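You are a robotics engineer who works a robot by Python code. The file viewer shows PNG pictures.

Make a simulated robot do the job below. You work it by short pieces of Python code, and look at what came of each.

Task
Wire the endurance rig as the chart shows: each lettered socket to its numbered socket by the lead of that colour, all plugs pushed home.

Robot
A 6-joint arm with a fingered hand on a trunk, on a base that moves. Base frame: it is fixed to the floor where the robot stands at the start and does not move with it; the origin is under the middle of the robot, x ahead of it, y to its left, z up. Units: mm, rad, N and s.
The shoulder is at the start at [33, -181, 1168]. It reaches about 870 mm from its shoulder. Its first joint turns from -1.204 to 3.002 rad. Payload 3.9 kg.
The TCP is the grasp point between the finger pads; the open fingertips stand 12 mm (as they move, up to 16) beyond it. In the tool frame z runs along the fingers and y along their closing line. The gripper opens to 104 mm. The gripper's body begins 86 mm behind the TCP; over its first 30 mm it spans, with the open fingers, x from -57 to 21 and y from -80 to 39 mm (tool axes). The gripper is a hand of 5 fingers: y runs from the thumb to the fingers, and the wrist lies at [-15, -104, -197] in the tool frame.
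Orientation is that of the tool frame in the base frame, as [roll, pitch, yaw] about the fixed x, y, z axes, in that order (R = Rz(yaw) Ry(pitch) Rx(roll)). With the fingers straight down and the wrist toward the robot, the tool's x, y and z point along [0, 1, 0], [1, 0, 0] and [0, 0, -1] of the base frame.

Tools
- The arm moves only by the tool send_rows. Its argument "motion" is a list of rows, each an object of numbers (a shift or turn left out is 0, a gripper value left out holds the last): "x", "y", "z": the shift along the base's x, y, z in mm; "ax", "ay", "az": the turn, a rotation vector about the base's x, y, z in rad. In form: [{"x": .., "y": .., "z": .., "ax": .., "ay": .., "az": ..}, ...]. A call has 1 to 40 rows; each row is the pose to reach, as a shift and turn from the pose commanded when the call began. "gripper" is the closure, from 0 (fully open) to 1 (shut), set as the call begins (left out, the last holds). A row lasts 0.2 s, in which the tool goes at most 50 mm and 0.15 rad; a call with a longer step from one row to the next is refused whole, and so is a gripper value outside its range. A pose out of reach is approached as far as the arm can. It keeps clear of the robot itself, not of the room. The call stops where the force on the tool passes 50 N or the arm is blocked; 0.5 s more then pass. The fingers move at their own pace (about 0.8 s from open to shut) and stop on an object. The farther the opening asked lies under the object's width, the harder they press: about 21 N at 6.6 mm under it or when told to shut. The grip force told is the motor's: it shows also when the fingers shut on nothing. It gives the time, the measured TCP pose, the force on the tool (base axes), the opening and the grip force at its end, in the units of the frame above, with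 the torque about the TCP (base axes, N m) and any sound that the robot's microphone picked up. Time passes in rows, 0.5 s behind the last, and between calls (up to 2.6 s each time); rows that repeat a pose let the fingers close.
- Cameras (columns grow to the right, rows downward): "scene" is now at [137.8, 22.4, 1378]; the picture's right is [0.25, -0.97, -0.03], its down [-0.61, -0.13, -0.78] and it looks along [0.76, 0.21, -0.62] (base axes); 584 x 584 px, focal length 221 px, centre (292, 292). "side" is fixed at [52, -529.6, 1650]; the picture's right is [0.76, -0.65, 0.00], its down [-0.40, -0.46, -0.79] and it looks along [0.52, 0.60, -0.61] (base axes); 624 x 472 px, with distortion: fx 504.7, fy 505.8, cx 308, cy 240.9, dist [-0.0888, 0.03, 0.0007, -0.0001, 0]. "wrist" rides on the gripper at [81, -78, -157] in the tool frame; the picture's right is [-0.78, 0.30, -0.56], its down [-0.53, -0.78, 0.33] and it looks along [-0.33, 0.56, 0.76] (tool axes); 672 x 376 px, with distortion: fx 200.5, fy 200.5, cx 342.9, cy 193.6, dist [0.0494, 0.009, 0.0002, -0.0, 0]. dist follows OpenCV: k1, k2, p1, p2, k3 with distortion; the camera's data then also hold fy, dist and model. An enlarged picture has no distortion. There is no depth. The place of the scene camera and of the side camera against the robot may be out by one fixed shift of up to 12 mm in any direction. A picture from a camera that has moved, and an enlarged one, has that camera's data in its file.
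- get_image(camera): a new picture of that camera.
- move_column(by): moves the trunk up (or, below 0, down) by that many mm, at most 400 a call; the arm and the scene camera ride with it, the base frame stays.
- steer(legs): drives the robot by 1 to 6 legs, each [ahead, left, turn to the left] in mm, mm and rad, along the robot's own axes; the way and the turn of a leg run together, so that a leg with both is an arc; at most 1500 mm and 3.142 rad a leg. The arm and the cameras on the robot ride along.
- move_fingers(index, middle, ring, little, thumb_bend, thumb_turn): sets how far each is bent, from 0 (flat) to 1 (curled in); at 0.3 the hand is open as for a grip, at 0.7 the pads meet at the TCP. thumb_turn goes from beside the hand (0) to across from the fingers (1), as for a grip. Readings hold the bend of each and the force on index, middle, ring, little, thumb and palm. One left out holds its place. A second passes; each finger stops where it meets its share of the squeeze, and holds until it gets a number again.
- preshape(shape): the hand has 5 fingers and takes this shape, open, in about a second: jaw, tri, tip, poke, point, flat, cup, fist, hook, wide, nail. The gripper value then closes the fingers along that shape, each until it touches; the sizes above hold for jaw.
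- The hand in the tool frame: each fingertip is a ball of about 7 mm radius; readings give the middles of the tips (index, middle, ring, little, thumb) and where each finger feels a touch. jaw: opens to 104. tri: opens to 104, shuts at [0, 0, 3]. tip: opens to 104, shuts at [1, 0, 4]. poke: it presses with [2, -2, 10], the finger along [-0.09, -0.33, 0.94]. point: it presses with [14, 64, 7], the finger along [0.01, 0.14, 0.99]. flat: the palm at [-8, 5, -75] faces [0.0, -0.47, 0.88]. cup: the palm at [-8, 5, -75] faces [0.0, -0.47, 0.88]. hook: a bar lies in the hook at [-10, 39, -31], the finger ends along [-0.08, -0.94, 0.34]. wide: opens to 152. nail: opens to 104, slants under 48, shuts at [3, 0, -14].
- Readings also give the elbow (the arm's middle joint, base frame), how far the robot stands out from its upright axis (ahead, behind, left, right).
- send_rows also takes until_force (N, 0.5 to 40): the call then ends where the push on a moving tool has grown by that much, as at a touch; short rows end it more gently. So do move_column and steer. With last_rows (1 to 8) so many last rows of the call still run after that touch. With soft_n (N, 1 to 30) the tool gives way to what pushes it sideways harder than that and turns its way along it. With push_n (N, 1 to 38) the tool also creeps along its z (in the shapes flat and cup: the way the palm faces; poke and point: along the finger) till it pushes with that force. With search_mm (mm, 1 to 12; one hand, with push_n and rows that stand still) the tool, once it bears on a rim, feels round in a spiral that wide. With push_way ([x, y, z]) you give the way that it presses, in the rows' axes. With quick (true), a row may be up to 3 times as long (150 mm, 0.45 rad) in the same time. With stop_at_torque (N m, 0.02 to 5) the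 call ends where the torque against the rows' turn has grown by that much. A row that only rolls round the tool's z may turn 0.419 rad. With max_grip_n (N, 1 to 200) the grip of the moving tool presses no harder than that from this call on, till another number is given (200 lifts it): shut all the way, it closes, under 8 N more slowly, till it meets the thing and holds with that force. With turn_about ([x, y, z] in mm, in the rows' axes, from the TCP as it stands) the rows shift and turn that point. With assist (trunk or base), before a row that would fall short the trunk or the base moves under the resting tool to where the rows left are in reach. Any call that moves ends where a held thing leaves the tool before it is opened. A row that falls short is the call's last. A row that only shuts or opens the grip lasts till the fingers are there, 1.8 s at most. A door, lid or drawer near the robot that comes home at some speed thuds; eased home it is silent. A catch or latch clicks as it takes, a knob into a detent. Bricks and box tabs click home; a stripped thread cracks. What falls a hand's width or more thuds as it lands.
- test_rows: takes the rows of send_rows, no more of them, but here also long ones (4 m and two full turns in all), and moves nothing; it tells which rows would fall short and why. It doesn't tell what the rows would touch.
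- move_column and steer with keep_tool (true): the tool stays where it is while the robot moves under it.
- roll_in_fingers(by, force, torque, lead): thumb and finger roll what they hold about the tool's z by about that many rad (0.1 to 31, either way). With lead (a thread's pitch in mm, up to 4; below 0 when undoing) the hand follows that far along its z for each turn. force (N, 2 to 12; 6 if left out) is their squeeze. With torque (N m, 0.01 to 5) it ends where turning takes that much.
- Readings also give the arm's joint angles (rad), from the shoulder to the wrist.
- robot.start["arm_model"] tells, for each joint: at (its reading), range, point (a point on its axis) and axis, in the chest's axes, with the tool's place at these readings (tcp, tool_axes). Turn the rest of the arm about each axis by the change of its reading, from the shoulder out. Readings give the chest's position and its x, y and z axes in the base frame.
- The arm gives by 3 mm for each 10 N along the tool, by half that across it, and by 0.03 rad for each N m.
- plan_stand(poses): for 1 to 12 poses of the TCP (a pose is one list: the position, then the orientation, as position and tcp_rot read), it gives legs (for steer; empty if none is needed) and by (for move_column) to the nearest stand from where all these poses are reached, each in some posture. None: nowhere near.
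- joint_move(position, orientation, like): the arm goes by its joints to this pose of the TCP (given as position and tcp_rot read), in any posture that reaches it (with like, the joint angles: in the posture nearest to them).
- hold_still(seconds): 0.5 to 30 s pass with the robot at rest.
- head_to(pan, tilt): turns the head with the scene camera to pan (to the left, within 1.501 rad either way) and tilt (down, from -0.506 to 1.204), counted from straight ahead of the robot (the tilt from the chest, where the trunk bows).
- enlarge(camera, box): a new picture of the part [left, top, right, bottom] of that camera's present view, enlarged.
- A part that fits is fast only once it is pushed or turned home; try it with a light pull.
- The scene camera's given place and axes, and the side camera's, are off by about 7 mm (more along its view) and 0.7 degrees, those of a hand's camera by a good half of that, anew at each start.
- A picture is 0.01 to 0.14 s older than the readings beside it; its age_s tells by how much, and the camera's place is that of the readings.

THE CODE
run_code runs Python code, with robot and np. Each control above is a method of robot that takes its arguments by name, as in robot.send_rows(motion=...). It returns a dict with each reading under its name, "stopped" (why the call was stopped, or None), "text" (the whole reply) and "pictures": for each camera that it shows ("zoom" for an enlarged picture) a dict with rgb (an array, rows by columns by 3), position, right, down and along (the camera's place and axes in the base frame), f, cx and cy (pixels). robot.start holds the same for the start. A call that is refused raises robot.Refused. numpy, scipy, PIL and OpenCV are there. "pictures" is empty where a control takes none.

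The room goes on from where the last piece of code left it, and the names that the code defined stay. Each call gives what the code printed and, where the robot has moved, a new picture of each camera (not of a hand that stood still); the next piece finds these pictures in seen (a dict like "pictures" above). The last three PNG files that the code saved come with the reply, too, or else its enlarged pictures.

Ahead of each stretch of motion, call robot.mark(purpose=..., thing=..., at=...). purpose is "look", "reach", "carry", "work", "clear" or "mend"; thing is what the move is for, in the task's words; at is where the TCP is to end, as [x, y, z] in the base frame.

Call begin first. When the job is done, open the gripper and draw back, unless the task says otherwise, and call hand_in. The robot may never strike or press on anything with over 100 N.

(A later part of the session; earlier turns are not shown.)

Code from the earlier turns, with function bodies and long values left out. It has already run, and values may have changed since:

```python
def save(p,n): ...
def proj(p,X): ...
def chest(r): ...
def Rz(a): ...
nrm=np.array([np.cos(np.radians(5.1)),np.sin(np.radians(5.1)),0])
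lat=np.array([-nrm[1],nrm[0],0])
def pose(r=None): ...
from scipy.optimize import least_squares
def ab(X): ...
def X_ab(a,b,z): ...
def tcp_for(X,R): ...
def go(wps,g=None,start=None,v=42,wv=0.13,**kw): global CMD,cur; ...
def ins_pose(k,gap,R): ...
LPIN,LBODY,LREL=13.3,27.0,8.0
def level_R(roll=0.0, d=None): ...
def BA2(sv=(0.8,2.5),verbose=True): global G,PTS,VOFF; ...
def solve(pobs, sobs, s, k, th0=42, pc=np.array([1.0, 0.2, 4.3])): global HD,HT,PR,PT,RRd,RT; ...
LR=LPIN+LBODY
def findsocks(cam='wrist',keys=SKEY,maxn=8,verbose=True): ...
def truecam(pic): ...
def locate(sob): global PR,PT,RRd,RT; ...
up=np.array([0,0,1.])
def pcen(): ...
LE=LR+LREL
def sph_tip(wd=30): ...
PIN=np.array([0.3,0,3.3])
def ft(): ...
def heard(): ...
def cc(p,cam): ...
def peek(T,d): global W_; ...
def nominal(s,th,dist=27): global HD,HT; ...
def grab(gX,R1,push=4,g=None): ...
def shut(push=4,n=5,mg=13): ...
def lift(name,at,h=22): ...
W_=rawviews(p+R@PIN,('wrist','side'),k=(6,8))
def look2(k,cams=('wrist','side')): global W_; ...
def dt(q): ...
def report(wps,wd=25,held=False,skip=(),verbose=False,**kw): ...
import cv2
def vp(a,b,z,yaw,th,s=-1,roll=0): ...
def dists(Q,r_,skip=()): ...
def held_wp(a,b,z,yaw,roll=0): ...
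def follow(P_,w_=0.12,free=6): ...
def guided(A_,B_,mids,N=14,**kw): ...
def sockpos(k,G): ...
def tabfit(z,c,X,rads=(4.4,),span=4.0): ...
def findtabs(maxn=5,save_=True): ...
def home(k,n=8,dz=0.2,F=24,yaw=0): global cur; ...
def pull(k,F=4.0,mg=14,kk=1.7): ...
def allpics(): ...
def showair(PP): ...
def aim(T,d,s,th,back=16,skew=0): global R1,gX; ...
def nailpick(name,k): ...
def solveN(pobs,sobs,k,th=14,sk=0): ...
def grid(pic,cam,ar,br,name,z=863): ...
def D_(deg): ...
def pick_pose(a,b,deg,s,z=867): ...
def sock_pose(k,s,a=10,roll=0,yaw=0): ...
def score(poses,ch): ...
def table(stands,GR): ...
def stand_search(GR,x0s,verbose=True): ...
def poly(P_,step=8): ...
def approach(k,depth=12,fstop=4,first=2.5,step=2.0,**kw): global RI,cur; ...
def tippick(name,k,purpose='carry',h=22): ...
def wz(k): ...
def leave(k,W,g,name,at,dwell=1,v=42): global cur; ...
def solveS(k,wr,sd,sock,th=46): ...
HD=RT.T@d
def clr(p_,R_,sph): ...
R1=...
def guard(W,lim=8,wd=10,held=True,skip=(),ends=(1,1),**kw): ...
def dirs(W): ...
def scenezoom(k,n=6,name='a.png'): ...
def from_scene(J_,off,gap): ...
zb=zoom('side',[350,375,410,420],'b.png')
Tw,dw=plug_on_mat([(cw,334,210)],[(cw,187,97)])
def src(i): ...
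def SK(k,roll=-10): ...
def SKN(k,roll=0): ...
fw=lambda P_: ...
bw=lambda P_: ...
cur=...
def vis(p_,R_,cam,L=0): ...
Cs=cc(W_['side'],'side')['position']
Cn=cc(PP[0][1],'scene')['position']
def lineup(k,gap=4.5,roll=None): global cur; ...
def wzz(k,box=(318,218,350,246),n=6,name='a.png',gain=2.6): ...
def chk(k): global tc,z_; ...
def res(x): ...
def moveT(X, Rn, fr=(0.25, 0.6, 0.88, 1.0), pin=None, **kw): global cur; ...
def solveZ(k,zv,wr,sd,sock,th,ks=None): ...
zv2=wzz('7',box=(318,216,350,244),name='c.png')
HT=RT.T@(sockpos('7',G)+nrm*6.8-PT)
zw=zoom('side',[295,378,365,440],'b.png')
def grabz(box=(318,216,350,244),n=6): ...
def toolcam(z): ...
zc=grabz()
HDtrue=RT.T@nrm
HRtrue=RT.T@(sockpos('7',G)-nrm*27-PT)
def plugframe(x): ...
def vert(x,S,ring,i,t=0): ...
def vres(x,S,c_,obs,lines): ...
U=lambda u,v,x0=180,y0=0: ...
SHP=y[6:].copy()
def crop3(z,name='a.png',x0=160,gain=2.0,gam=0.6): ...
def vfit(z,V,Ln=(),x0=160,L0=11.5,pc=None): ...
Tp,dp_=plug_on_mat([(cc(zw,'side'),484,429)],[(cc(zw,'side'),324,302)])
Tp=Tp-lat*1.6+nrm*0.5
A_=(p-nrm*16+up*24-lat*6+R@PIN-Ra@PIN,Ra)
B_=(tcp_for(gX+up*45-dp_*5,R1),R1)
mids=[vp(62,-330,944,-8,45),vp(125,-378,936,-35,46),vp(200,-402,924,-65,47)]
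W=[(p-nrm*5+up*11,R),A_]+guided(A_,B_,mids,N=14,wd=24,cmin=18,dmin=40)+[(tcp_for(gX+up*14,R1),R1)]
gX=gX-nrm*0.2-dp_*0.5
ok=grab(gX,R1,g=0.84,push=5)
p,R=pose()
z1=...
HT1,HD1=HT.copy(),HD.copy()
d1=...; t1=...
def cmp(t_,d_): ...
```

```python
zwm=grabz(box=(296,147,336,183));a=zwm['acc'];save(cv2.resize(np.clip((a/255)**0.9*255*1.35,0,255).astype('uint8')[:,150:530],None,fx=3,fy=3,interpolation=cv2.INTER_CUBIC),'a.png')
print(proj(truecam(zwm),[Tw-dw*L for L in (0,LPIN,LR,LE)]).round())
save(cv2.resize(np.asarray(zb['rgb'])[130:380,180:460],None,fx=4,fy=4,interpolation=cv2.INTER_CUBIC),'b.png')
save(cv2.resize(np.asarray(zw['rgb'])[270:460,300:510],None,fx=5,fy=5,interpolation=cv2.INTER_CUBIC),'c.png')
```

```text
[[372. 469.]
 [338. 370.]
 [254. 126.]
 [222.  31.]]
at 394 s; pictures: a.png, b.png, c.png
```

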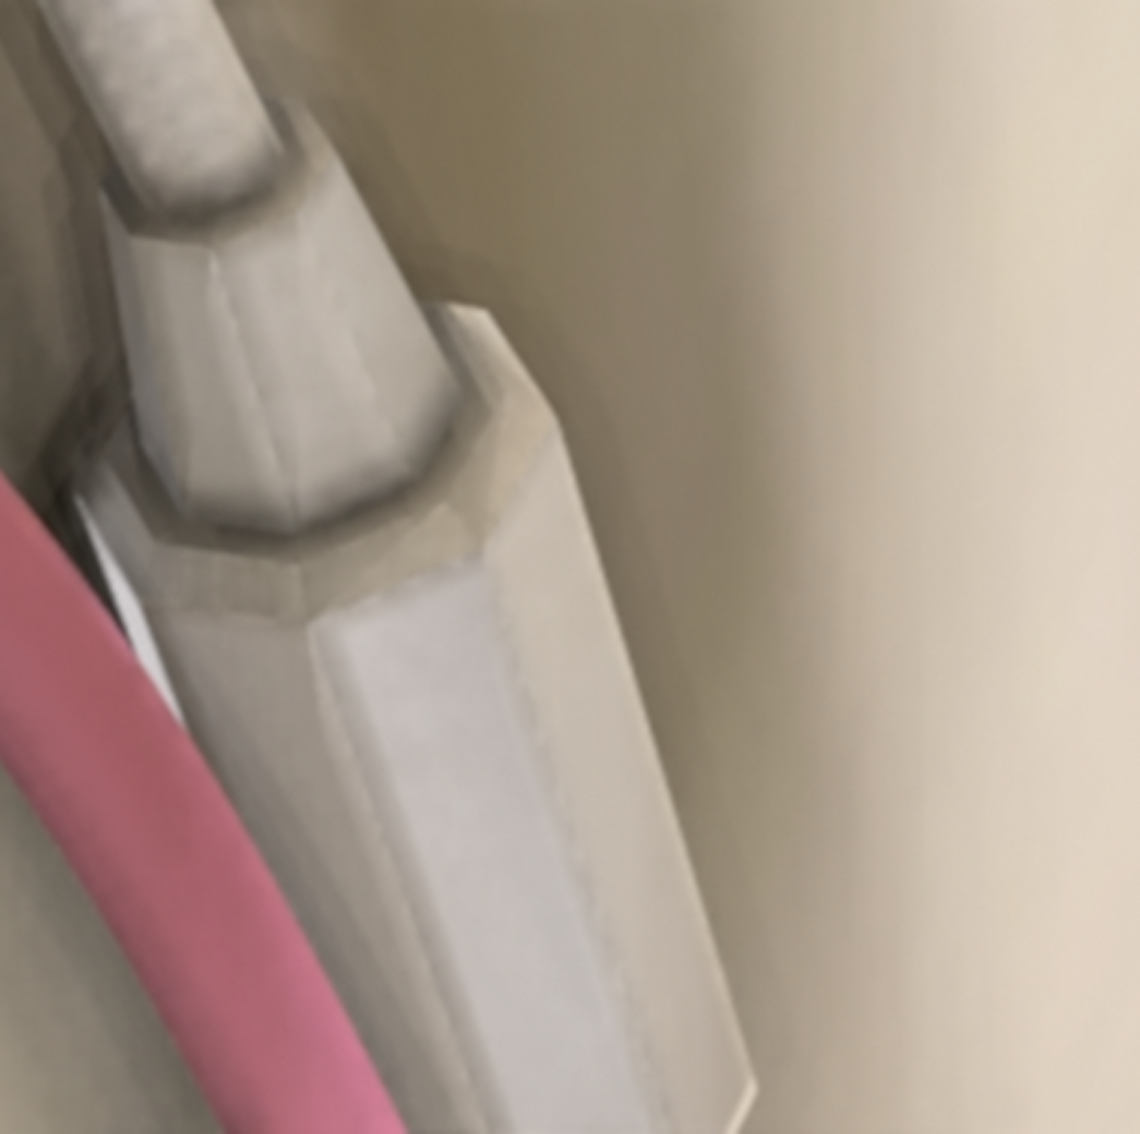

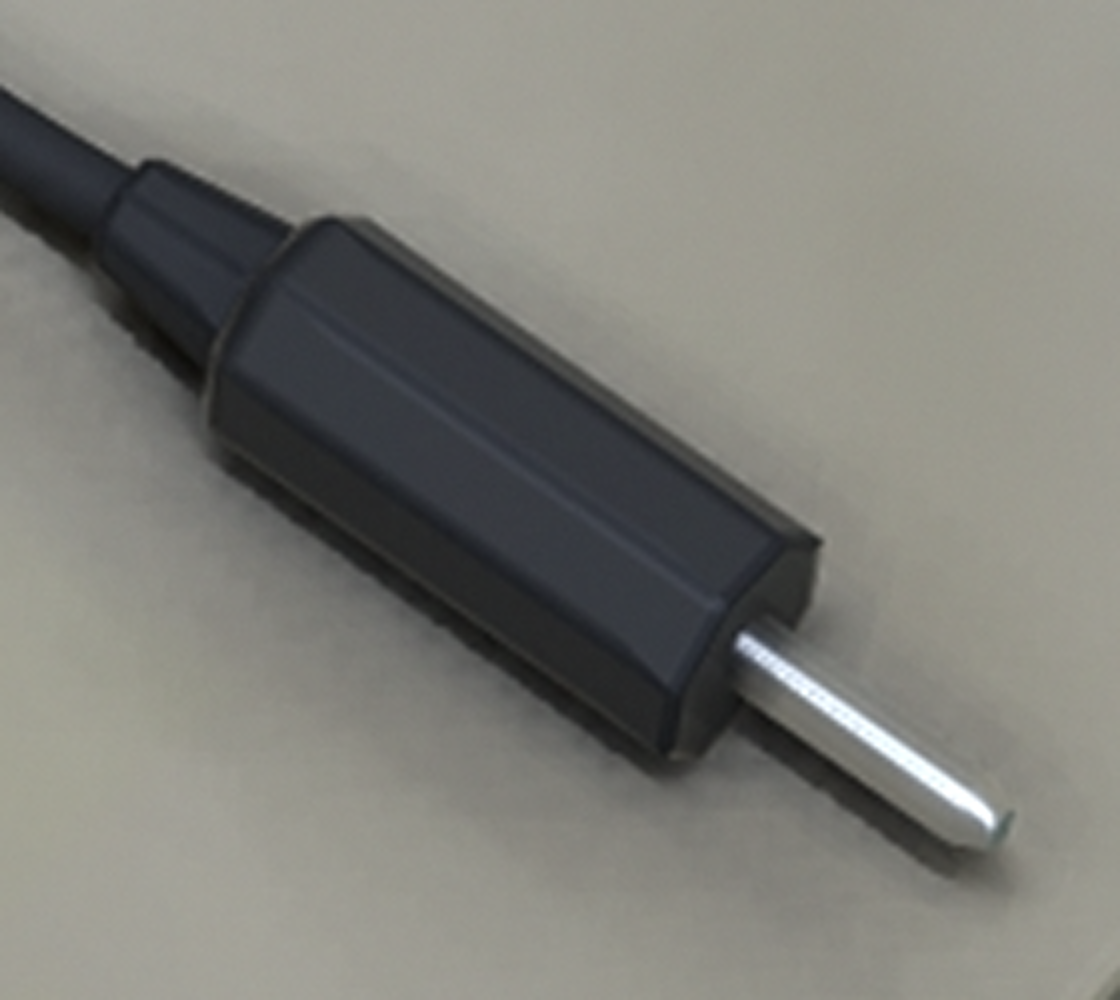

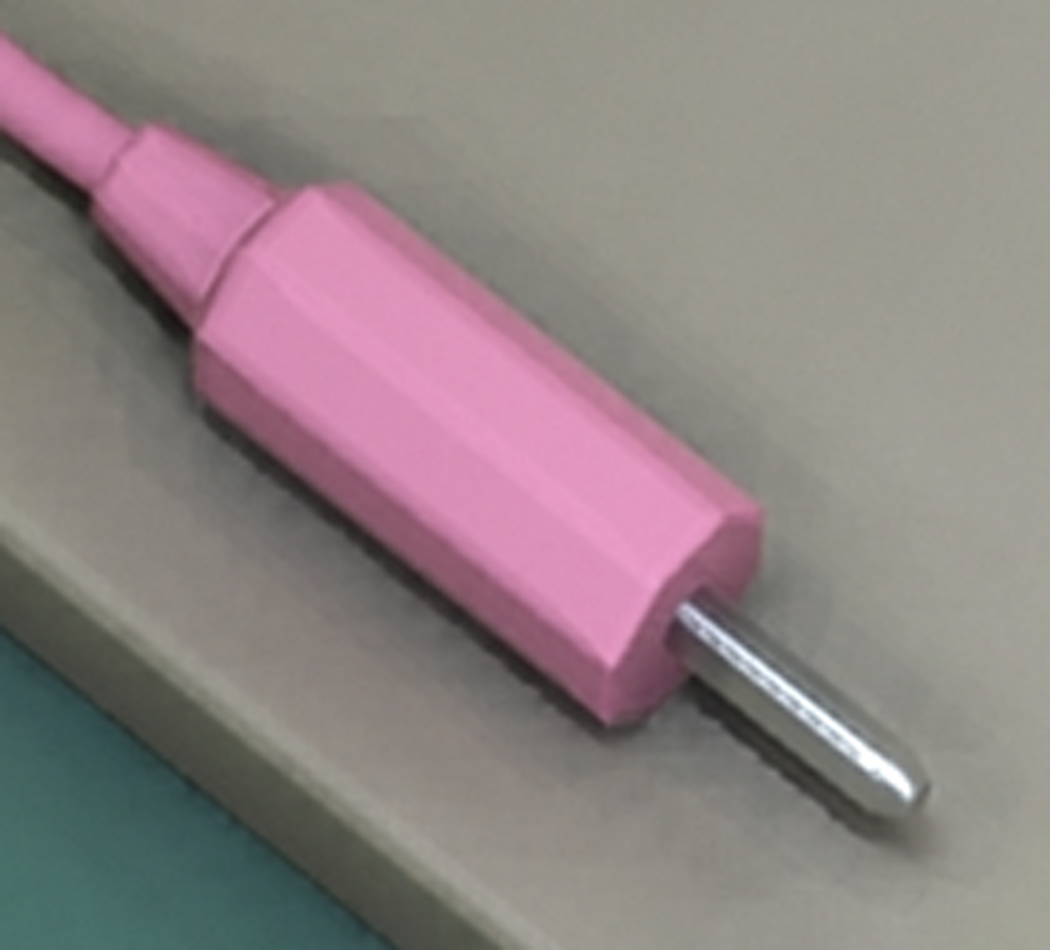

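```python
def ring_pt(x,S,fr,ring,i,t=0):
    d0,a0,b0_=fr;d=d0+a0*x[3]+b0_*x[4];d/=np.linalg.norm(d);e1=a0-d*(a0@d);e1/=np.linalg.norm(e1);e2=np.cross(d,e1)
    r_,l_={'A':(S[0],0),'B':(S[1],S[3]),'C':(S[2],S[4]),'F':(S[0],-S[5]),'T':(0,-S[6])}[ring];a=x[5]-i*np.pi/4*x[6]
    return x[:3]-d*(l_-t)+r_*(np.cos(a)*e1+np.sin(a)*e2),d
def frame(d): 
    a0=np.cross(d,[0.3,0.2,1.]);a0/=np.linalg.norm(a0);return d,a0,np.cross(d,a0)
def Uc(V,k,x0,y0): return {n:((u+0.5)/k-0.5+x0,(v+0.5)/k-0.5+y0) for n,(u,v) in V.items()}
def dres(x,S,D):
    o=[]
    for n,uv in D['V'].items():
        if n[0]=='L':
            i=int(n[1]);P0,P1=proj(D['c'],[ring_pt(x,S,D['fr'],'A',i)[0],ring_pt(x,S,D['fr'],'A',i,20)[0]]);n_=np.array([P1[1]-P0[1],P0[0]-P1[0]]);o.append((np.array(uv)-P0)@n_/np.linalg.norm(n_))
        else: o+=list(proj(D['c'],ring_pt(x,S,D['fr'],n[0],int(n[1:]))[0])[0]-uv)
    return np.r_[np.array(o)/D['s'],x[3:5]/D['sa'],(x[:3]-D['X'])/D['sx']]
Vk={'A0':(146,445),'A1':(226,604),'A2':(411,645),'A3':(593,546),'A4':(661,372),'B0':(181,217),'B1':(215,297),'B2':(307,317),'B3':(400,268),'B4':(428,183),'B5':(385,108),'C1':(268,508),'C2':(387,533),'C3':(508,463),'C4':(553,345),'L0':(297,742),'L4':(873,865)}
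Vv={'A0':(168,520),'A1':(243,640),'A2':(404,638),'A3':(569,519),'A4':(633,352),'B0':(100,238),'B1':(140,303),'B2':(220,305),'B3':(296,245),'B4':(318,160),'B5':(288,106),'C1':(260,532),'C2':(370,528),'C3':(474,445),'C4':(519,344),'L1':(345,760),'L4':(1062,908),'L3':(810,815)}
V1={'A0':(241,657),'A1':(345,815),'A2':(545,843),'A3':(712,737),'A4':(754,543),'A5':(647,394),'A7':(291,477),'B0':(308,466),'B1':(357,535),'B2':(448,547),'B3':(532,498),'B4':(553,400),'B5':(503,335),'C1':(388,716),'C2':(518,744),'C3':(632,672),'C4':(662,545),'L4':(877,929),'L0':(363,907)}
Vw={'A0':(75,492),'A1':(148,603),'A2':(308,624),'A3':(482,563),'A4':(558,420),'A5':(488,310),'B0':(103,187),'B1':(132,238),'B2':(212,250),'B3':(298,215),'B4':(333,155),'B5':(300,102),'C0':(140,450),'C1':(190,518),'C2':(297,530),'C3':(412,482),'C4':(468,395),'F4':(757,1086),'L2':(497,1130)}
Vsp={'A0':(198,390),'A1':(198,334),'A2':(248,245),'A3':(313,190),'A4':(355,186),'F0':(608,726),'F1':(612,668),'F2':(660,578),'F3':(722,515),'F4':(762,510),'B0':(93,212),'B3':(148,127),'B4':(165,124),'C2':(236,238),'C3':(277,203),'T0':(921,797)}
Vsb={'A0':(212,428),'A1':(232,372),'A2':(285,283),'A3':(338,222),'A4':(366,217),'F0':(668,757),'F1':(678,692),'F2':(725,603),'F3':(786,543),'F4':(822,540),'B0':(100,268),'B1':(108,243),'B2':(135,198),'B3':(160,163),'T0':(1003,828)}
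dk0=D_(-82.7)
DS=[dict(c=toolcam(zc),V=Uc(Vk,3,180,0),fr=frame(HDtrue),X=HRtrue,s=1,sa=0.012,sx=1.5),
dict(c=toolcam(zv2),V=Uc(Vv,3,160,0),fr=frame(np.array([-.86,0,.51])),X=np.array([12,0,1.]),s=1,sa=0.3,sx=2),
dict(c=toolcam(z1),V=Uc(V1,3,160,0),fr=frame(HD1),X=HT1-HD1*39.6,s=1,sa=0.3,sx=2),
dict(c=truecam(zwm),V=Uc(Vw,3,150,0),fr=frame(dw),X=Tw-dw*39.6,s=1,sa=0.01,sx=1.5),
dict(c=cc(zw,'side'),V=Uc(Vsp,5,300,270),fr=frame(dp_),X=X_ab(253.5,-397.5,865.6),s=0.7,sa=0.015,sx=2),
dict(c=cc(zb,'side'),V=Uc(Vsb,4,180,130),fr=frame(dk0),X=X_ab(164.7,-412.4,865.6),s=0.9,sa=0.015,sx=2)]
def fit1(D,S):
    out=[]
    for sg in (1,-1):
        for ph in np.arange(0,6.28,1.05): r=least_squares(lambda y:dres(np.r_[y,sg],S,D),np.r_[D['X'],0,0,ph]);out.append((r.cost,np.r_[r.x,sg]))
    return min(out,key=lambda t:t[0])
S0=np.r_[SHP,25.5,39.6];XS=[fit1(D,S0) for D in DS];print([round(c,1) for c,x in XS]);XS=[x for c,x in XS]
r=least_squares(lambda y:np.concatenate([dres(np.r_[y[7+6*j:13+6*j],XS[j][6]],y[:7],D) for j,D in enumerate(DS)]),np.r_[S0,np.concatenate([x[:6] for x in XS])],loss='soft_l1')
SH2=r.x[:7];print(SH2.round(2))
for j,D in enumerate(DS):
    x=np.r_[r.x[7+6*j:13+6*j],XS[j][6]];t_,d_=ring_pt(x,SH2,D['fr'],'T',0);print(j,'tilt',np.degrees(x[3:5]).round(1),'tip',t_.round(2),'theta %.1f skew %.1f'%(np.degrees(np.arctan2(d_[2],-d_[0])),np.degrees(np.arcsin(d_[1]))),dres(x,SH2,D).round(1).tolist())
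```

```text
[np.float64(13.0), np.float64(24.3), np.float64(28.1), np.float64(56.0), np.float64(21.8), np.float64(71.2)]
[ 5.88  2.73  3.89  9.05  1.39 24.62 38.36]
0 tilt [-0.1  0.8] tip [-14.45  -1.13  20.75] theta 43.1 skew 1.0 [-1.3, 0.6, -1.3, -0.5, -0.3, -0.2, 0.1, -0.5, -0.5, -2.4, -0.8, 2.1, 0.7, -0.2, -0.0, -0.7, -1.8, -0.1, -0.0, -0.0, 1.0, 1.0, -0.1, -0.8, 1.7, -0.1, 1.7, 1.3, 1.6, 1.2, -0.8, 0.6, -0.1, 1.2, 0.3, -0.5, -0.6]
1 tilt [-1.6  3.5] tip [-21.77  -1.91  17.97] theta 27.5 skew -2.3 [-0.1, -1.4, -1.4, -1.2, 0.8, 0.2, 0.2, -0.6, -1.7, -1.5, 0.8, 2.7, -1.5, -0.6, -2.0, -1.6, -1.5, -0.7, 1.0, 1.4, -0.5, 1.5, 1.4, 0.4, 1.6, 1.9, 2.8, 2.9, 0.9, -0.6, 0.0, 0.3, 0.6, -0.1, 0.2, 0.1, -0.2, -0.4]
2 tilt [-0.1 -2.1] tip [-16.    -1.61  25.83] theta 48.0 skew 3.6 [0.6, 1.3, 0.0, 0.0, -1.4, 0.8, -0.2, -1.7, 0.2, 0.5, 0.5, 0.6, 0.1, -0.0, -0.2, -1.0, -0.0, 0.3, 0.9, 0.9, 0.3, -0.7, 0.6, 2.3, 0.5, 0.1, -0.3, 0.7, -0.5, -2.0, -0.8, -3.0, -1.1, -1.9, -1.7, 1.0, -0.0, -0.1, 0.4, 0.2, -0.2]
3 tilt [-0.3  0. ] tip [ 430.67 -160.59  865.91] theta -178.9 skew -83.1 [0.7, 0.2, -2.5, 0.3, 1.0, 2.1, 1.2, -3.1, -0.3, 0.8, -0.2, 1.9, -0.9, 0.5, -0.3, 0.6, 0.4, 0.3, -0.2, 0.0, 0.2, -0.4, 0.5, 0.6, 0.9, -3.7, -1.6, -2.0, 0.4, -0.4, 0.5, -1.2, -2.1, -1.0, 0.8, 0.0, 1.9, -0.6, 0.0, -0.5, -0.7, -0.0]
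4 tilt [-0.   0.4] tip [ 417.49 -225.24  866.19] theta -176.7 skew -83.7 [0.1, 0.3, 1.3, 0.2, 0.7, 1.5, -0.0, -0.5, -0.4, -0.4, -0.5, -1.7, -0.0, -1.2, 0.1, 0.1, 0.2, -0.2, 0.0, -0.3, 0.1, 1.5, -0.6, -0.9, 0.0, -0.5, 0.1, 2.0, 0.2, 0.2, -1.0, 1.1, -0.0, 0.4, 0.0, -0.5, 0.4]
5 tilt [ 1.4 -0.4] tip [ 508.78 -231.75  864.52] theta 172.6 skew -83.8 [2.5, 2.0, -0.9, -0.0, -2.0, 0.2, 0.1, 0.1, 2.6, 1.9, 0.2, -0.3, 0.0, 0.3, 0.7, 0.1, 0.5, -0.8, 0.5, 0.1, 0.4, -1.4, -0.9, -2.5, -2.2, -1.3, -1.3, 0.6, -0.2, 0.5, 1.6, -0.4, 0.8, -0.1, -0.8]
at 394 s; pictures: none, as the robot has not moved
```

```python
HT=(HT1+np.array([-17.2,-1.4,27.0]))/2;HD=np.array([-np.cos(np.radians(47)),np.sin(np.radians(3.4)),np.sin(np.radians(47))]);HD/=np.linalg.norm(HD)
p,R=pose();R3=Rz(np.radians(-8))@level_R(np.radians(-16));p3=ins_pose('8',8,R3)-lat*4+nrm*1.0
print(vis(p3,R3,Cs),vis(p3,R3,Cs,10))
A_=(p+up*9+nrm*3,R);B_=(p3-nrm*12-lat*2+up*1,R3)
mids=[held_wp(218,-414,912,-70,-2),held_wp(160,-405,921,-50,-6),held_wp(100,-372,923,-26,-12)]
W=[A_]+guided(A_,B_,mids,N=16,wd=10,held=True,cmin=14,dmin=40)+[(p3,R3)]
ok=report(W,wd=10,held=True,v=30,wv=0.11) and guard(W,lim=7,v=30,wv=0.11);dirs(W)
if ok:
    robot.mark(purpose='carry',thing='pink lead, right plug to socket 8',at=p3.tolist())
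    go(W,v=30,wv=0.11);ft();print(cur['finger forces'],heard());look2('8');z2=grabz();crop3(z2,'c.png',gain=1.25,gam=0.9)
    save(cv2.resize(np.asarray(W_['side']['rgb'])[130:310,270:470],None,fx=5,fy=5,interpolation=cv2.INTER_CUBIC),'a.png')
```

```text
(7.9, 'wrist') (3.7, 'wrist')
rows 15 det 61.56 margin 0.61 err 0.1 dq 0.25 {'rig': (6.0, 'pin', 14), 'rail': (28.0, 'pin', 14), 'mat': (27.4, 'rear', 0), 'plugs': (10.2, 'idip', 14), 'cords': (12.1, 'idip', 14)}
 pinch [[248, -410, 897], [232, -412, 903], [215, -412, 909], [199, -410, 913], [182, -407, 916], [166, -403, 919], [149, -397, 921], [133, -390, 922], [117, -383, 923], [102, -374, 923], [88, -364, 923], [74, -354, 923], [60, -344, 922], [48, -334, 922], [35, -332, 921]]
every row is in reach
clearances [27, 33, 39, 43, 47, 49, 51, 52, 53, 51, 41, 32, 25, 16, 6]
[(-80, 0, 0), (-75, 0, -1), (-71, 0, -2), (-66, 0, -3), (-61, 0, -5), (-56, 0, -6), (-51, 0, -7), (-46, 0, -9), (-42, 0, -10), (-37, 0, -11), (-32, 0, -12), (-27, 0, -13), (-23, 0, -13), (-18, 0, -14), (-13, 0, -15), (-8, 0, -15), (-3, 0, -16), (-3, 0, -16)]
{'clock': 398.2, 'stopped': None, 'position': [623.6, -101.3, 923.2], 'tcp_rot': [-2.735, 0.801, -2.964], 'wrist_force': [-0.7, 0.2, -0.5], 'grip_width': 4.1, 'grasp_force': 6.0, 'joint angles': [0.023, 0.892, 0.0, 1.475, 0.911, -0.703, -1.377]}
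  err [ 0.7   0.08 -0.19] [-0.05 -0.33 -0.21]
  tips [1.3, 7.7, 5.9] [1.0, -13.3, 2.8] touch [[1.8, 4.0, 4.9], None, None, None, [1.6, -7.3, 3.9]]
[6.1, 0.1, 0.0, 0.0, 5.8, 0.0] []
wrist tip,front,rear,relief,socket [[360.0, 239.0], [348.0, 212.0], [320.0, 148.0], [309.0, 123.0], [368.0, 231.0]]
side tip,front,rear,relief,socket [[377.0, 202.0], [340.0, 225.0], [262.0, 273.0], [237.0, 289.0], [384.0, 188.0]]
at 398 s; pictures: scene, wrist, side, b.png, c.png, a.png
```

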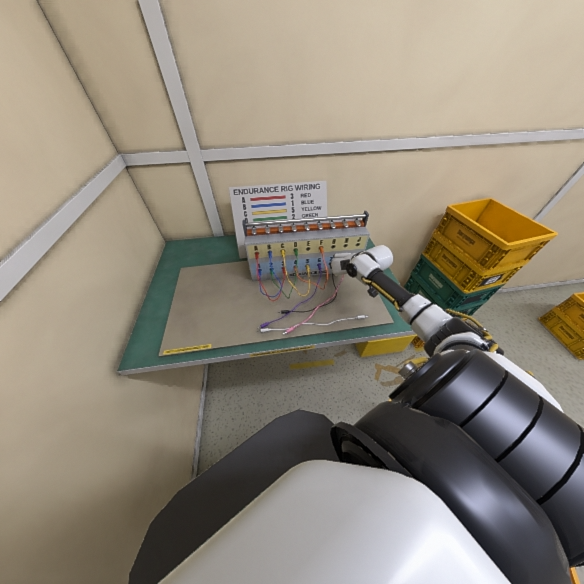

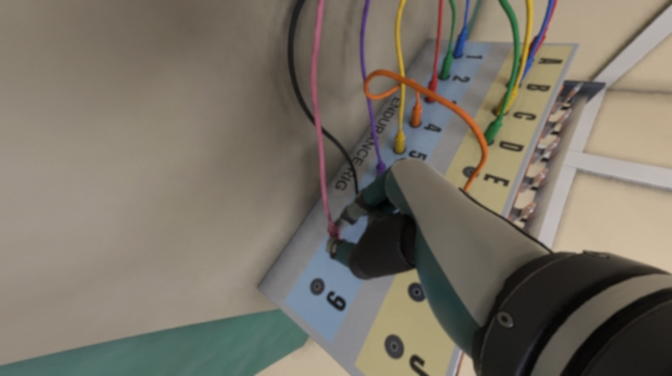

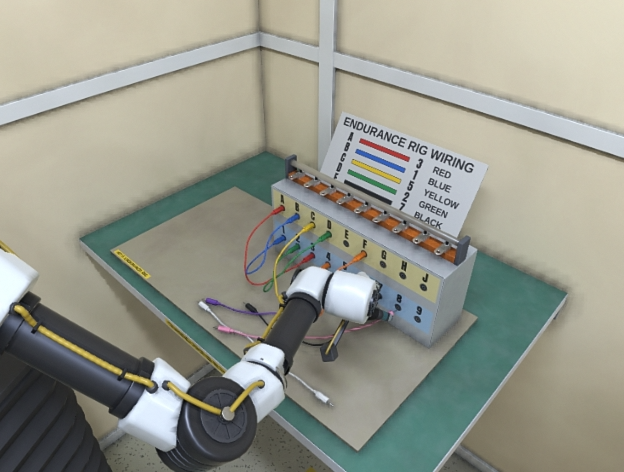

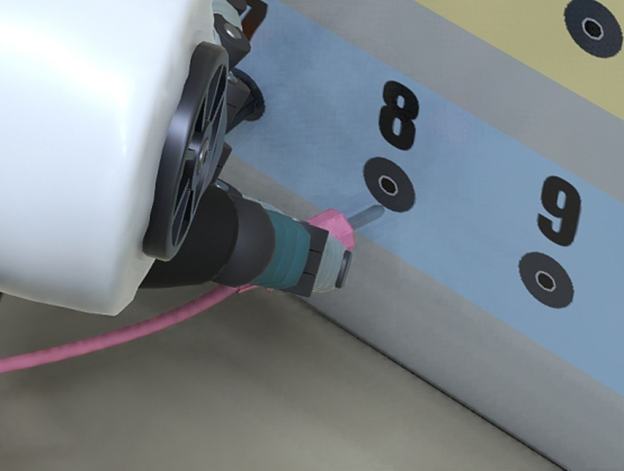

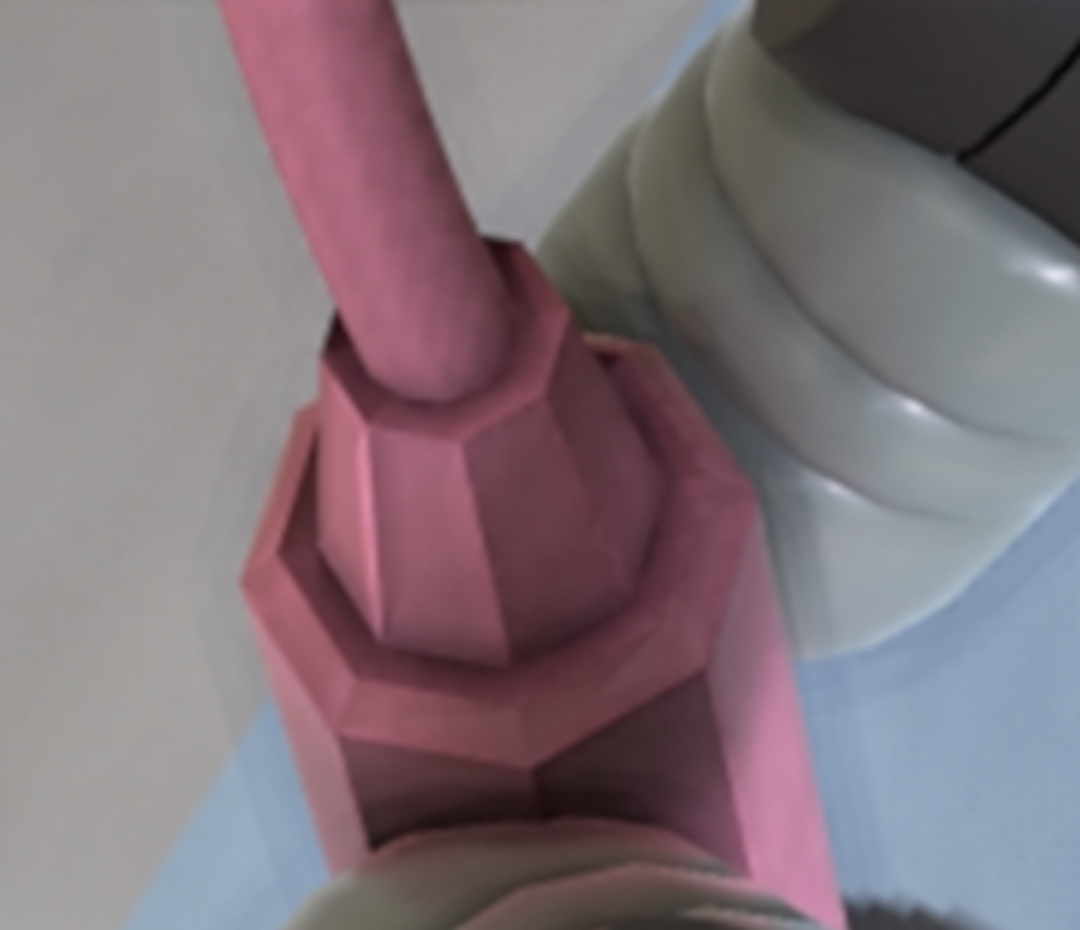

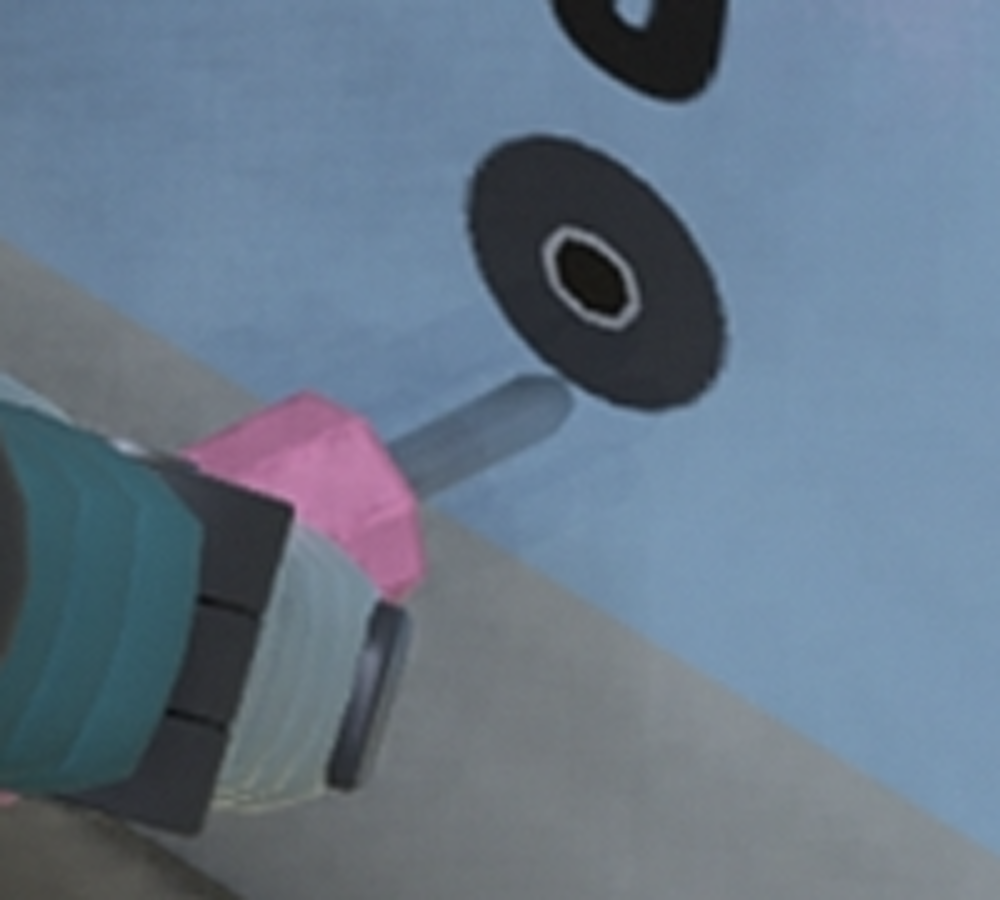

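```python
def solveV(k,z,V,side=None,x0=160,prior=None,verbose=True):
    # side: dict(sock=(u,v),T=(u,v),F=[(u,v)..]) in the side zoom's pixels
    global HT,HD
    D=dict(c=toolcam(z),V=Uc(V,3,x0,0),fr=frame(HD),X=HT-HD*SH2[6],s=1.2,sa=0.3,sx=3.0 if prior is None else 30)
    wt=np.concatenate([[1.0] if n[0]=='L' else [0.35 if n[0]=='C' else 1.0]*2 for n in V]+[np.ones(5)])
    x=fit1(D,SH2)[1];sg=x[6]
    if side: cs_=cc(W_['side'],'side');off=np.array(side['sock'])-proj(cs_,sockpos(k,G))[0]
    def f(y):
        x=np.r_[y[:6],sg];o=list(dres(x,SH2,D)*wt)
        if prior is not None: o.append((ring_pt(x,SH2,D['fr'],'T',0)[0]-prior[0])@HD/prior[1])
        o+=list(y[6:8]/1.0)
        if side:
            P_=lambda r_,i:proj(cs_,PT+RT@ring_pt(x,SH2,D['fr'],r_,i)[0])[0]+off+y[6:8]
            o+=list((P_('T',0)-side['T'])/0.7);Fs=np.array([P_('F',i) for i in range(8)])
            for uv in side.get('F',[]): o+=list((Fs[np.linalg.norm(Fs-uv,axis=1).argmin()]-uv)/1.3)
        return np.array(o)
    r=least_squares(f,np.r_[x[:6],0,0]);x=np.r_[r.x[:6],sg];old=HT.copy();HT,HD=ring_pt(x,SH2,D['fr'],'T',0)
    q=pcen()-HT;print('HT',HT.round(2),'theta %.1f skew %.1f'%(np.degrees(np.arctan2(HD[2],-HD[0])),np.degrees(np.arcsin(HD[1]))),'pinch from tip %.1f above %.1f'%(-q@HD,q@np.array([-HD[2],0,HD[0]])),'change',(HT-old).round(1))
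    if verbose: print('res',r.fun.round(1).tolist())
    d=RT@HD;e=ab(PT+RT@HT)-ab(sockpos(k,G));print('tip - socket',e.round(2),'yaw %.1f pitch %.1f'%(np.degrees(np.arcsin(d@lat)),np.degrees(np.arcsin(d[2]))));return e
S5=lambda u,v,x0=270,y0=130:np.array([(u+0.5)/5-0.5+x0,(v+0.5)/5-0.5+y0])
print(locate(findsocks(maxn=4)))
V2={'A0':(241,583),'A1':(338,735),'A2':(533,771),'A3':(708,672),'A4':(756,496),'A5':(655,346),'A7':(299,412),'B0':(322,355),'B1':(366,427),'B2':(460,441),'B3':(547,396),'B4':(570,315),'B5':(522,243),'C0':(320,545),'C1':(385,645),'C2':(509,668),'C3':(628,603),'C4':(665,487),'L0':(333,877),'L1':(371,849),'L3':(750,875),'L4':(848,927)}
HTs,HDs=HT.copy(),HD.copy()
solveV('8',z2,V2,verbose=False);HT,HD=HTs.copy(),HDs.copy()
e=solveS('8',[(LE,308,105),(LR,317,138)],[(0,383,208),(LPIN,342,229)],(388.3,185));HT,HD=HTs.copy(),HDs.copy();locate(findsocks(maxn=4))
e=solveV('8',z2,V2,dict(sock=S5(593,277),T=S5(558,394),F=[S5(307,391),S5(358,418),S5(415,500),S5(422,575)]))
```

```text
H [-0.57  0.29]; J [-0.56 -0.04]; 9 [-0.02  0.15]; 
[-0.87  0.25  0.25 -0.95 -0.29 -0.25]
HT [-15.49  -3.93  26.02] theta 48.1 skew -1.9 pinch from tip 27.5 above 1.9 change [ 2.4 -2.2 -0.5]
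tip - socket [ 9.84 -4.23  0.85] yaw -13.6 pitch 0.8
H [-0.57  0.29]; J [-0.56 -0.04]; 9 [-0.02  0.15]; 
HT [-16.69  -4.66  25.93] theta 46.8 skew -2.3 pinch from tip 28.2 dpose [-0.86  0.23  0.24 -1.11 -0.31 -0.2   0.    0.  ]
res [ 0.1  0.4  0.1 -0.5 -0.  -0.3 -0.1  0.1] [ 0.2 -0.2  0.3  0.1 -0.4 -0.1] [-0.9  1.  -0.8]
tip - socket (a,b,z) [ 9.21 -4.84  1.96] yaw -13.6 pitch 2.1
H [-0.57  0.29]; J [-0.56 -0.04]; 9 [-0.02  0.15]; 
HT [-15.96  -3.61  26.85] theta 48.0 skew -2.1 pinch from tip 28.4 above 2.1 change [ 1.9 -1.9  0.3]
res [0.6, 0.6, -0.2, -0.1, -0.8, -0.1, -0.9, -0.8, -0.1, -0.5, 0.6, 1.2, 0.3, 0.4, 0.2, 0.5, 0.6, -0.0, 0.1, 0.6, -0.8, -0.1, -0.1, -0.5, 0.3, 0.4, 0.1, -0.5, -0.1, -0.7, 0.3, -0.7, -0.1, -0.8, -0.3, -0.8, -0.4, -0.3, -0.4, 0.4, -0.3, 0.0, 0.5, 0.6, -0.1, 0.5, -1.0, 0.2, 0.1, -0.5, 0.3, 0.4, 0.7, -0.9, -0.2, -0.0, 0.3]
tip - socket [ 8.88 -4.17  0.57] yaw -13.7 pitch 0.9
at 398 s; pictures: 2041_zoom.png, 2042_zoom.png, 2043_zoom.png
```

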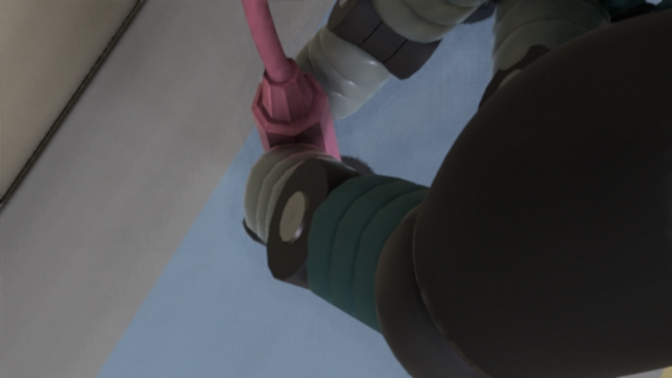

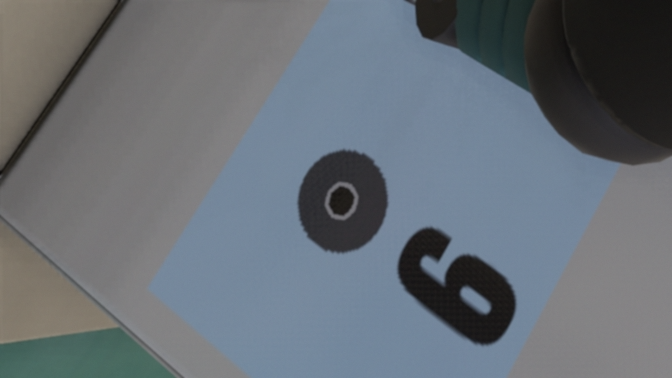

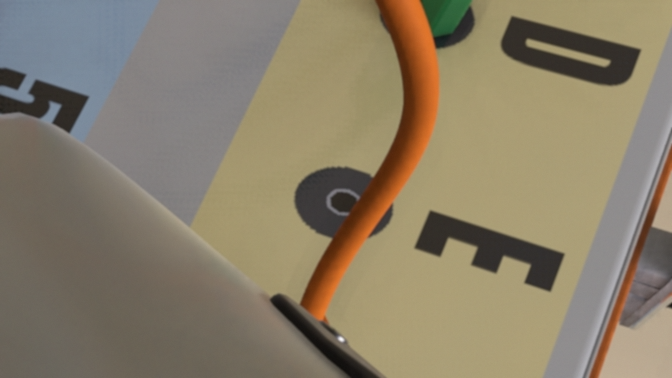

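```python
HT=HT*0.8+np.array([-16.69,-4.66,25.93])*0.2;HT2,HD2=HT.copy(),HD.copy();TV2=np.array([-15.49,-3.93,26.02])
robot.mark(purpose='work',thing='pink plug into socket 8',at=ins_pose('8',-13.3,level_R(np.radians(-12))).tolist())
lineup('8',3.6,roll=-12);ft();z3=grabz();crop3(z3,'c.png',gain=1.25,gam=0.9)
```

```text
{'clock': 399.3, 'stopped': None, 'position': [625.8, -103.4, 924.4], 'tcp_rot': [-2.833, 0.806, -2.794], 'wrist_force': [0.8, 0.3, 0.4], 'grip_width': 4.5, 'grasp_force': 6.0, 'joint angles': [0.089, 0.984, 0.0, 1.321, 1.468, -0.773, -1.934]}
J [-1.59 -0.63]; 9 [-0.59 -0.12]; H [-1.68 -0.  ]; 
[-1.52 -0.02  1.2  -0.67 -0.9  -0.4 ]
tip - socket [3.33 0.4  0.19]
wrist tip,front,rear,relief,socket [[353.0, 252.0], [345.0, 218.0], [324.0, 139.0], [316.0, 109.0], [359.0, 260.0]]
side tip,front,rear,relief,socket [[370.0, 194.0], [339.0, 221.0], [274.0, 277.0], [252.0, 295.0], [376.0, 188.0]]
  tips [0.6, 9.3, 4.4] [1.3, -11.8, 2.2] touch [[2.1, 3.6, 5.0], None, None, None, [1.5, -6.6, 4.4]]
at 399 s; pictures: scene, wrist, side, a.png, b.png, c.png
```

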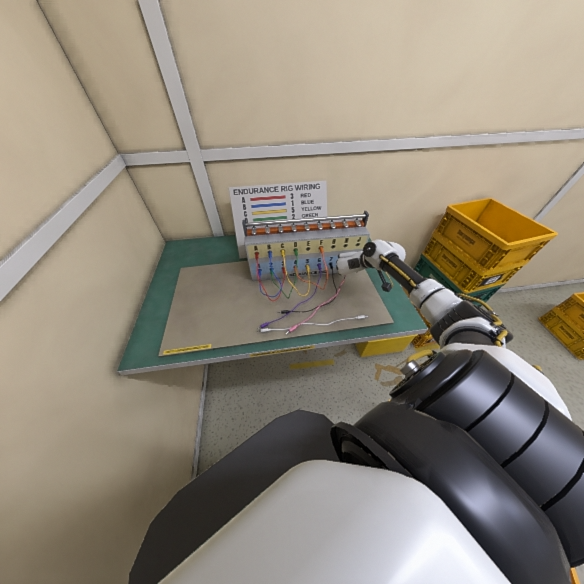

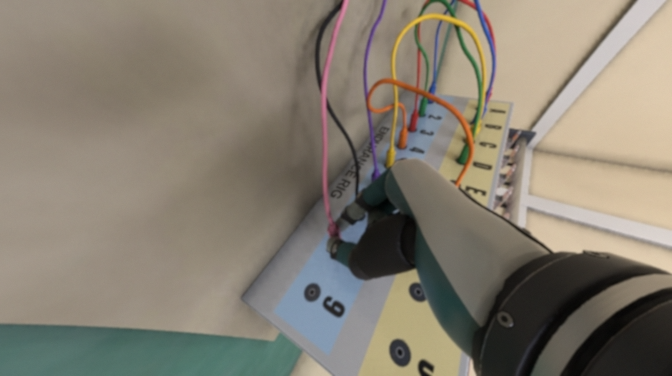

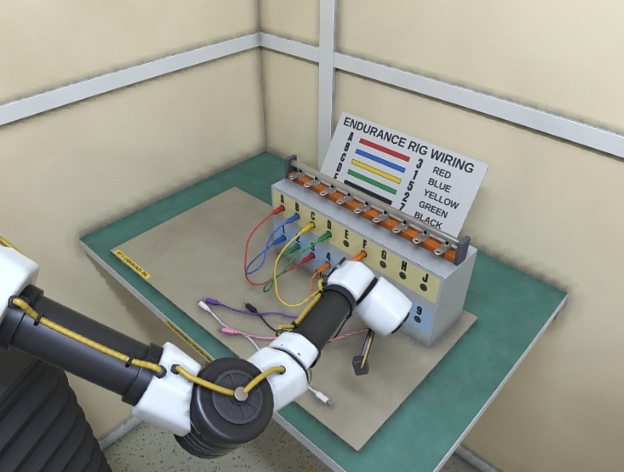

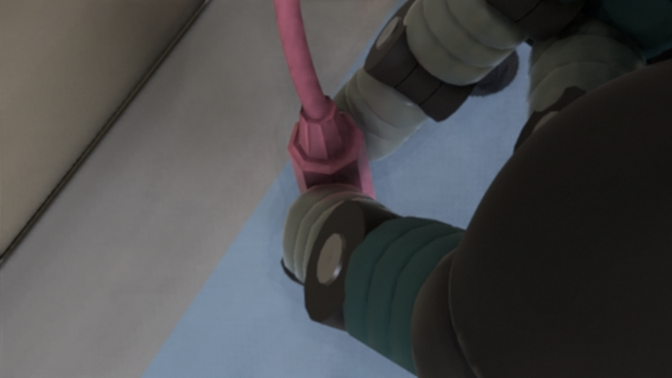

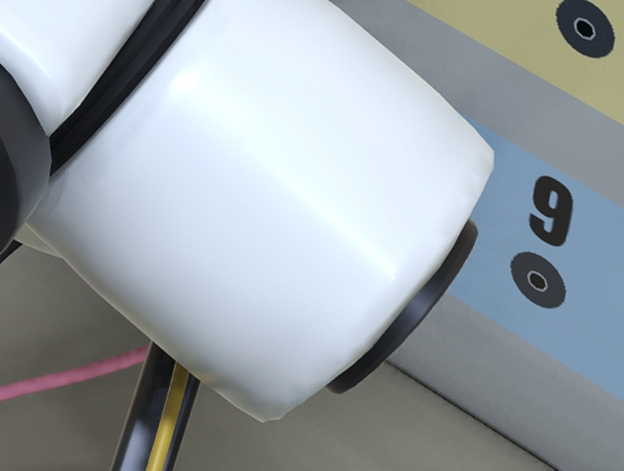

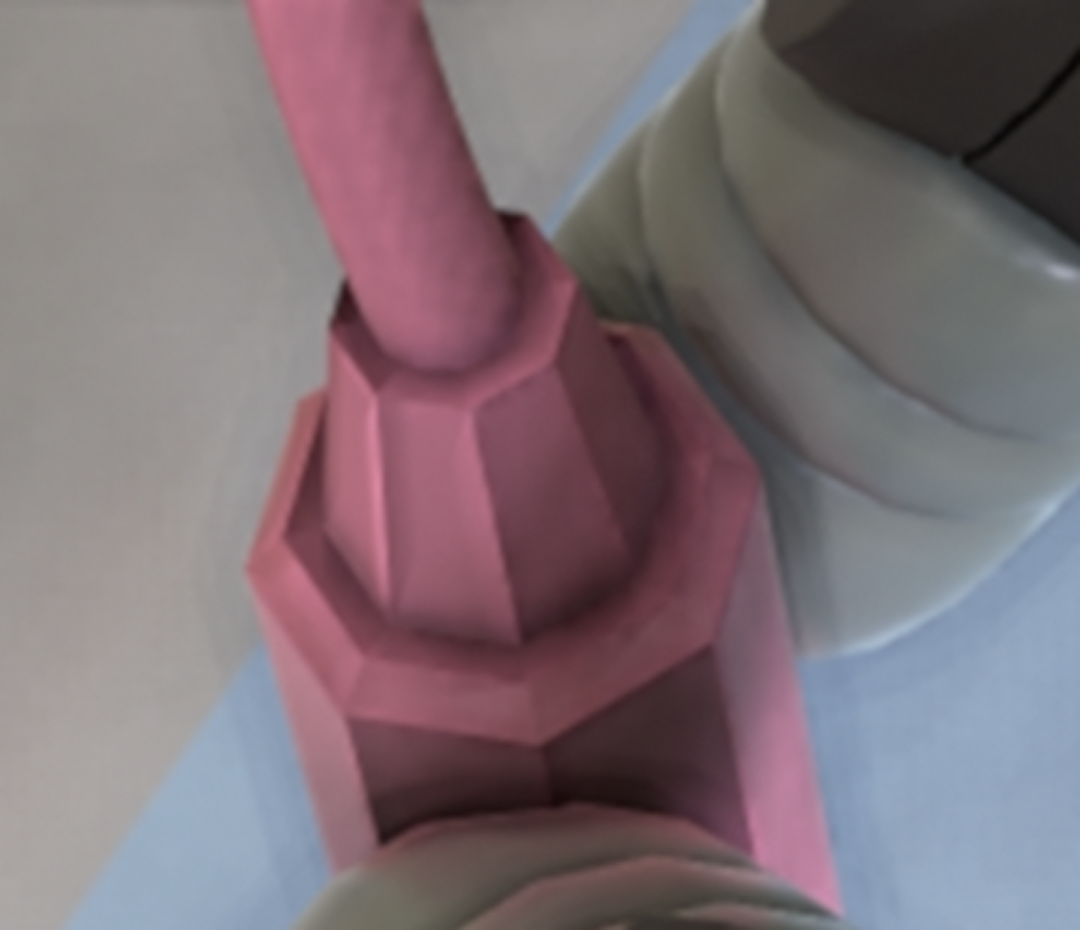

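```python
V3={'A0':(247,570),'A1':(347,713),'A2':(542,747),'A3':(714,646),'A4':(762,473),'A5':(654,327),'A7':(301,402),'B0':(330,328),'B1':(376,396),'B2':(472,410),'B3':(557,364),'B4':(577,285),'B5':(527,216),'C0':(326,525),'C1':(392,622),'C2':(522,645),'C3':(634,578),'C4':(669,462),'L0':(334,872),'L1':(380,843),'L3':(755,853),'L4':(844,915)}
def diffV(k,za,Va,zb_,Vb):
    global HT,HD
    T0,D0=HT.copy(),HD.copy();solveV(k,za,Va,prior=(T0,0.1),verbose=False);Ta,Da=HT.copy(),HD.copy();HT,HD=T0.copy(),D0.copy()
    solveV(k,zb_,Vb,prior=(T0,0.1),verbose=False);HT=T0+HT-Ta;HD=D0+HD-Da;HD/=np.linalg.norm(HD)
    d=RT@HD;e=ab(PT+RT@HT)-ab(sockpos(k,G));print('=> tip - socket',e.round(2),'yaw %.1f pitch %.1f'%(np.degrees(np.arcsin(d@lat)),np.degrees(np.arcsin(d[2]))));return e
e=diffV('8',z2,V2,z3,V3)
```

```text
HT [-15.91  -3.62  26.82] theta 48.0 skew -2.0 pinch from tip 28.6 above 2.4 change [0.2 0.2 0.2]
tip - socket [ 3.35  0.55 -0.1 ] yaw 0.1 pitch -0.0
HT [-15.95  -4.15  26.76] theta 47.8 skew -3.6 pinch from tip 28.6 above 2.4 change [ 0.2 -0.3  0.1]
tip - socket [3.34 0.04 0.08] yaw -1.3 pitch 0.5
=> tip - socket [ 3.32 -0.11  0.36] yaw -1.3 pitch 0.5
at 399 s; pictures: none, as the robot has not moved
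```

```python
approach('8',depth=11,fstop=3.0,first=1.5,step=1.5);ft();print(locate(findsocks(maxn=4,verbose=False)));print('tip',ab(PT+RT@HT)-ab(sockpos('8',G)));z4=grabz();crop3(z4,'c.png',gain=1.25,gam=0.9)
```

```text
{'clock': 401.4, 'stopped': "stopped in row 7: the force on the tool changed by as much as was asked; the commanded pose now lies on the row's line, as far along as the tool got", 'wrist_force': [-1.2, 0.5, 0.4], 'torque': [-0.02, 0.02, -0.04], 'grasp_force': 8.4, 'finger forces': [8.0, 0.0, 0.0, 0.0, 8.5, 0.0]}
tip - socket [-3.01 -0.91  0.48] force (in,lat,z) [-1.15  0.6   0.4 ] touch [[2.5, 4.2, 5.5], None, None, None, [2.5, -7.2, 5.4]] []
  tips [0.5, 8.4, 5.6] [0.8, -12.3, 2.1] touch [[2.5, 4.2, 5.5], None, None, None, [2.5, -7.2, 5.4]]

[-1.55  0.98  0.46 -0.82 -0.78 -0.03]
tip [-3.07  0.1  -0.25]
at 401 s; pictures: scene, wrist, side, c.png
```

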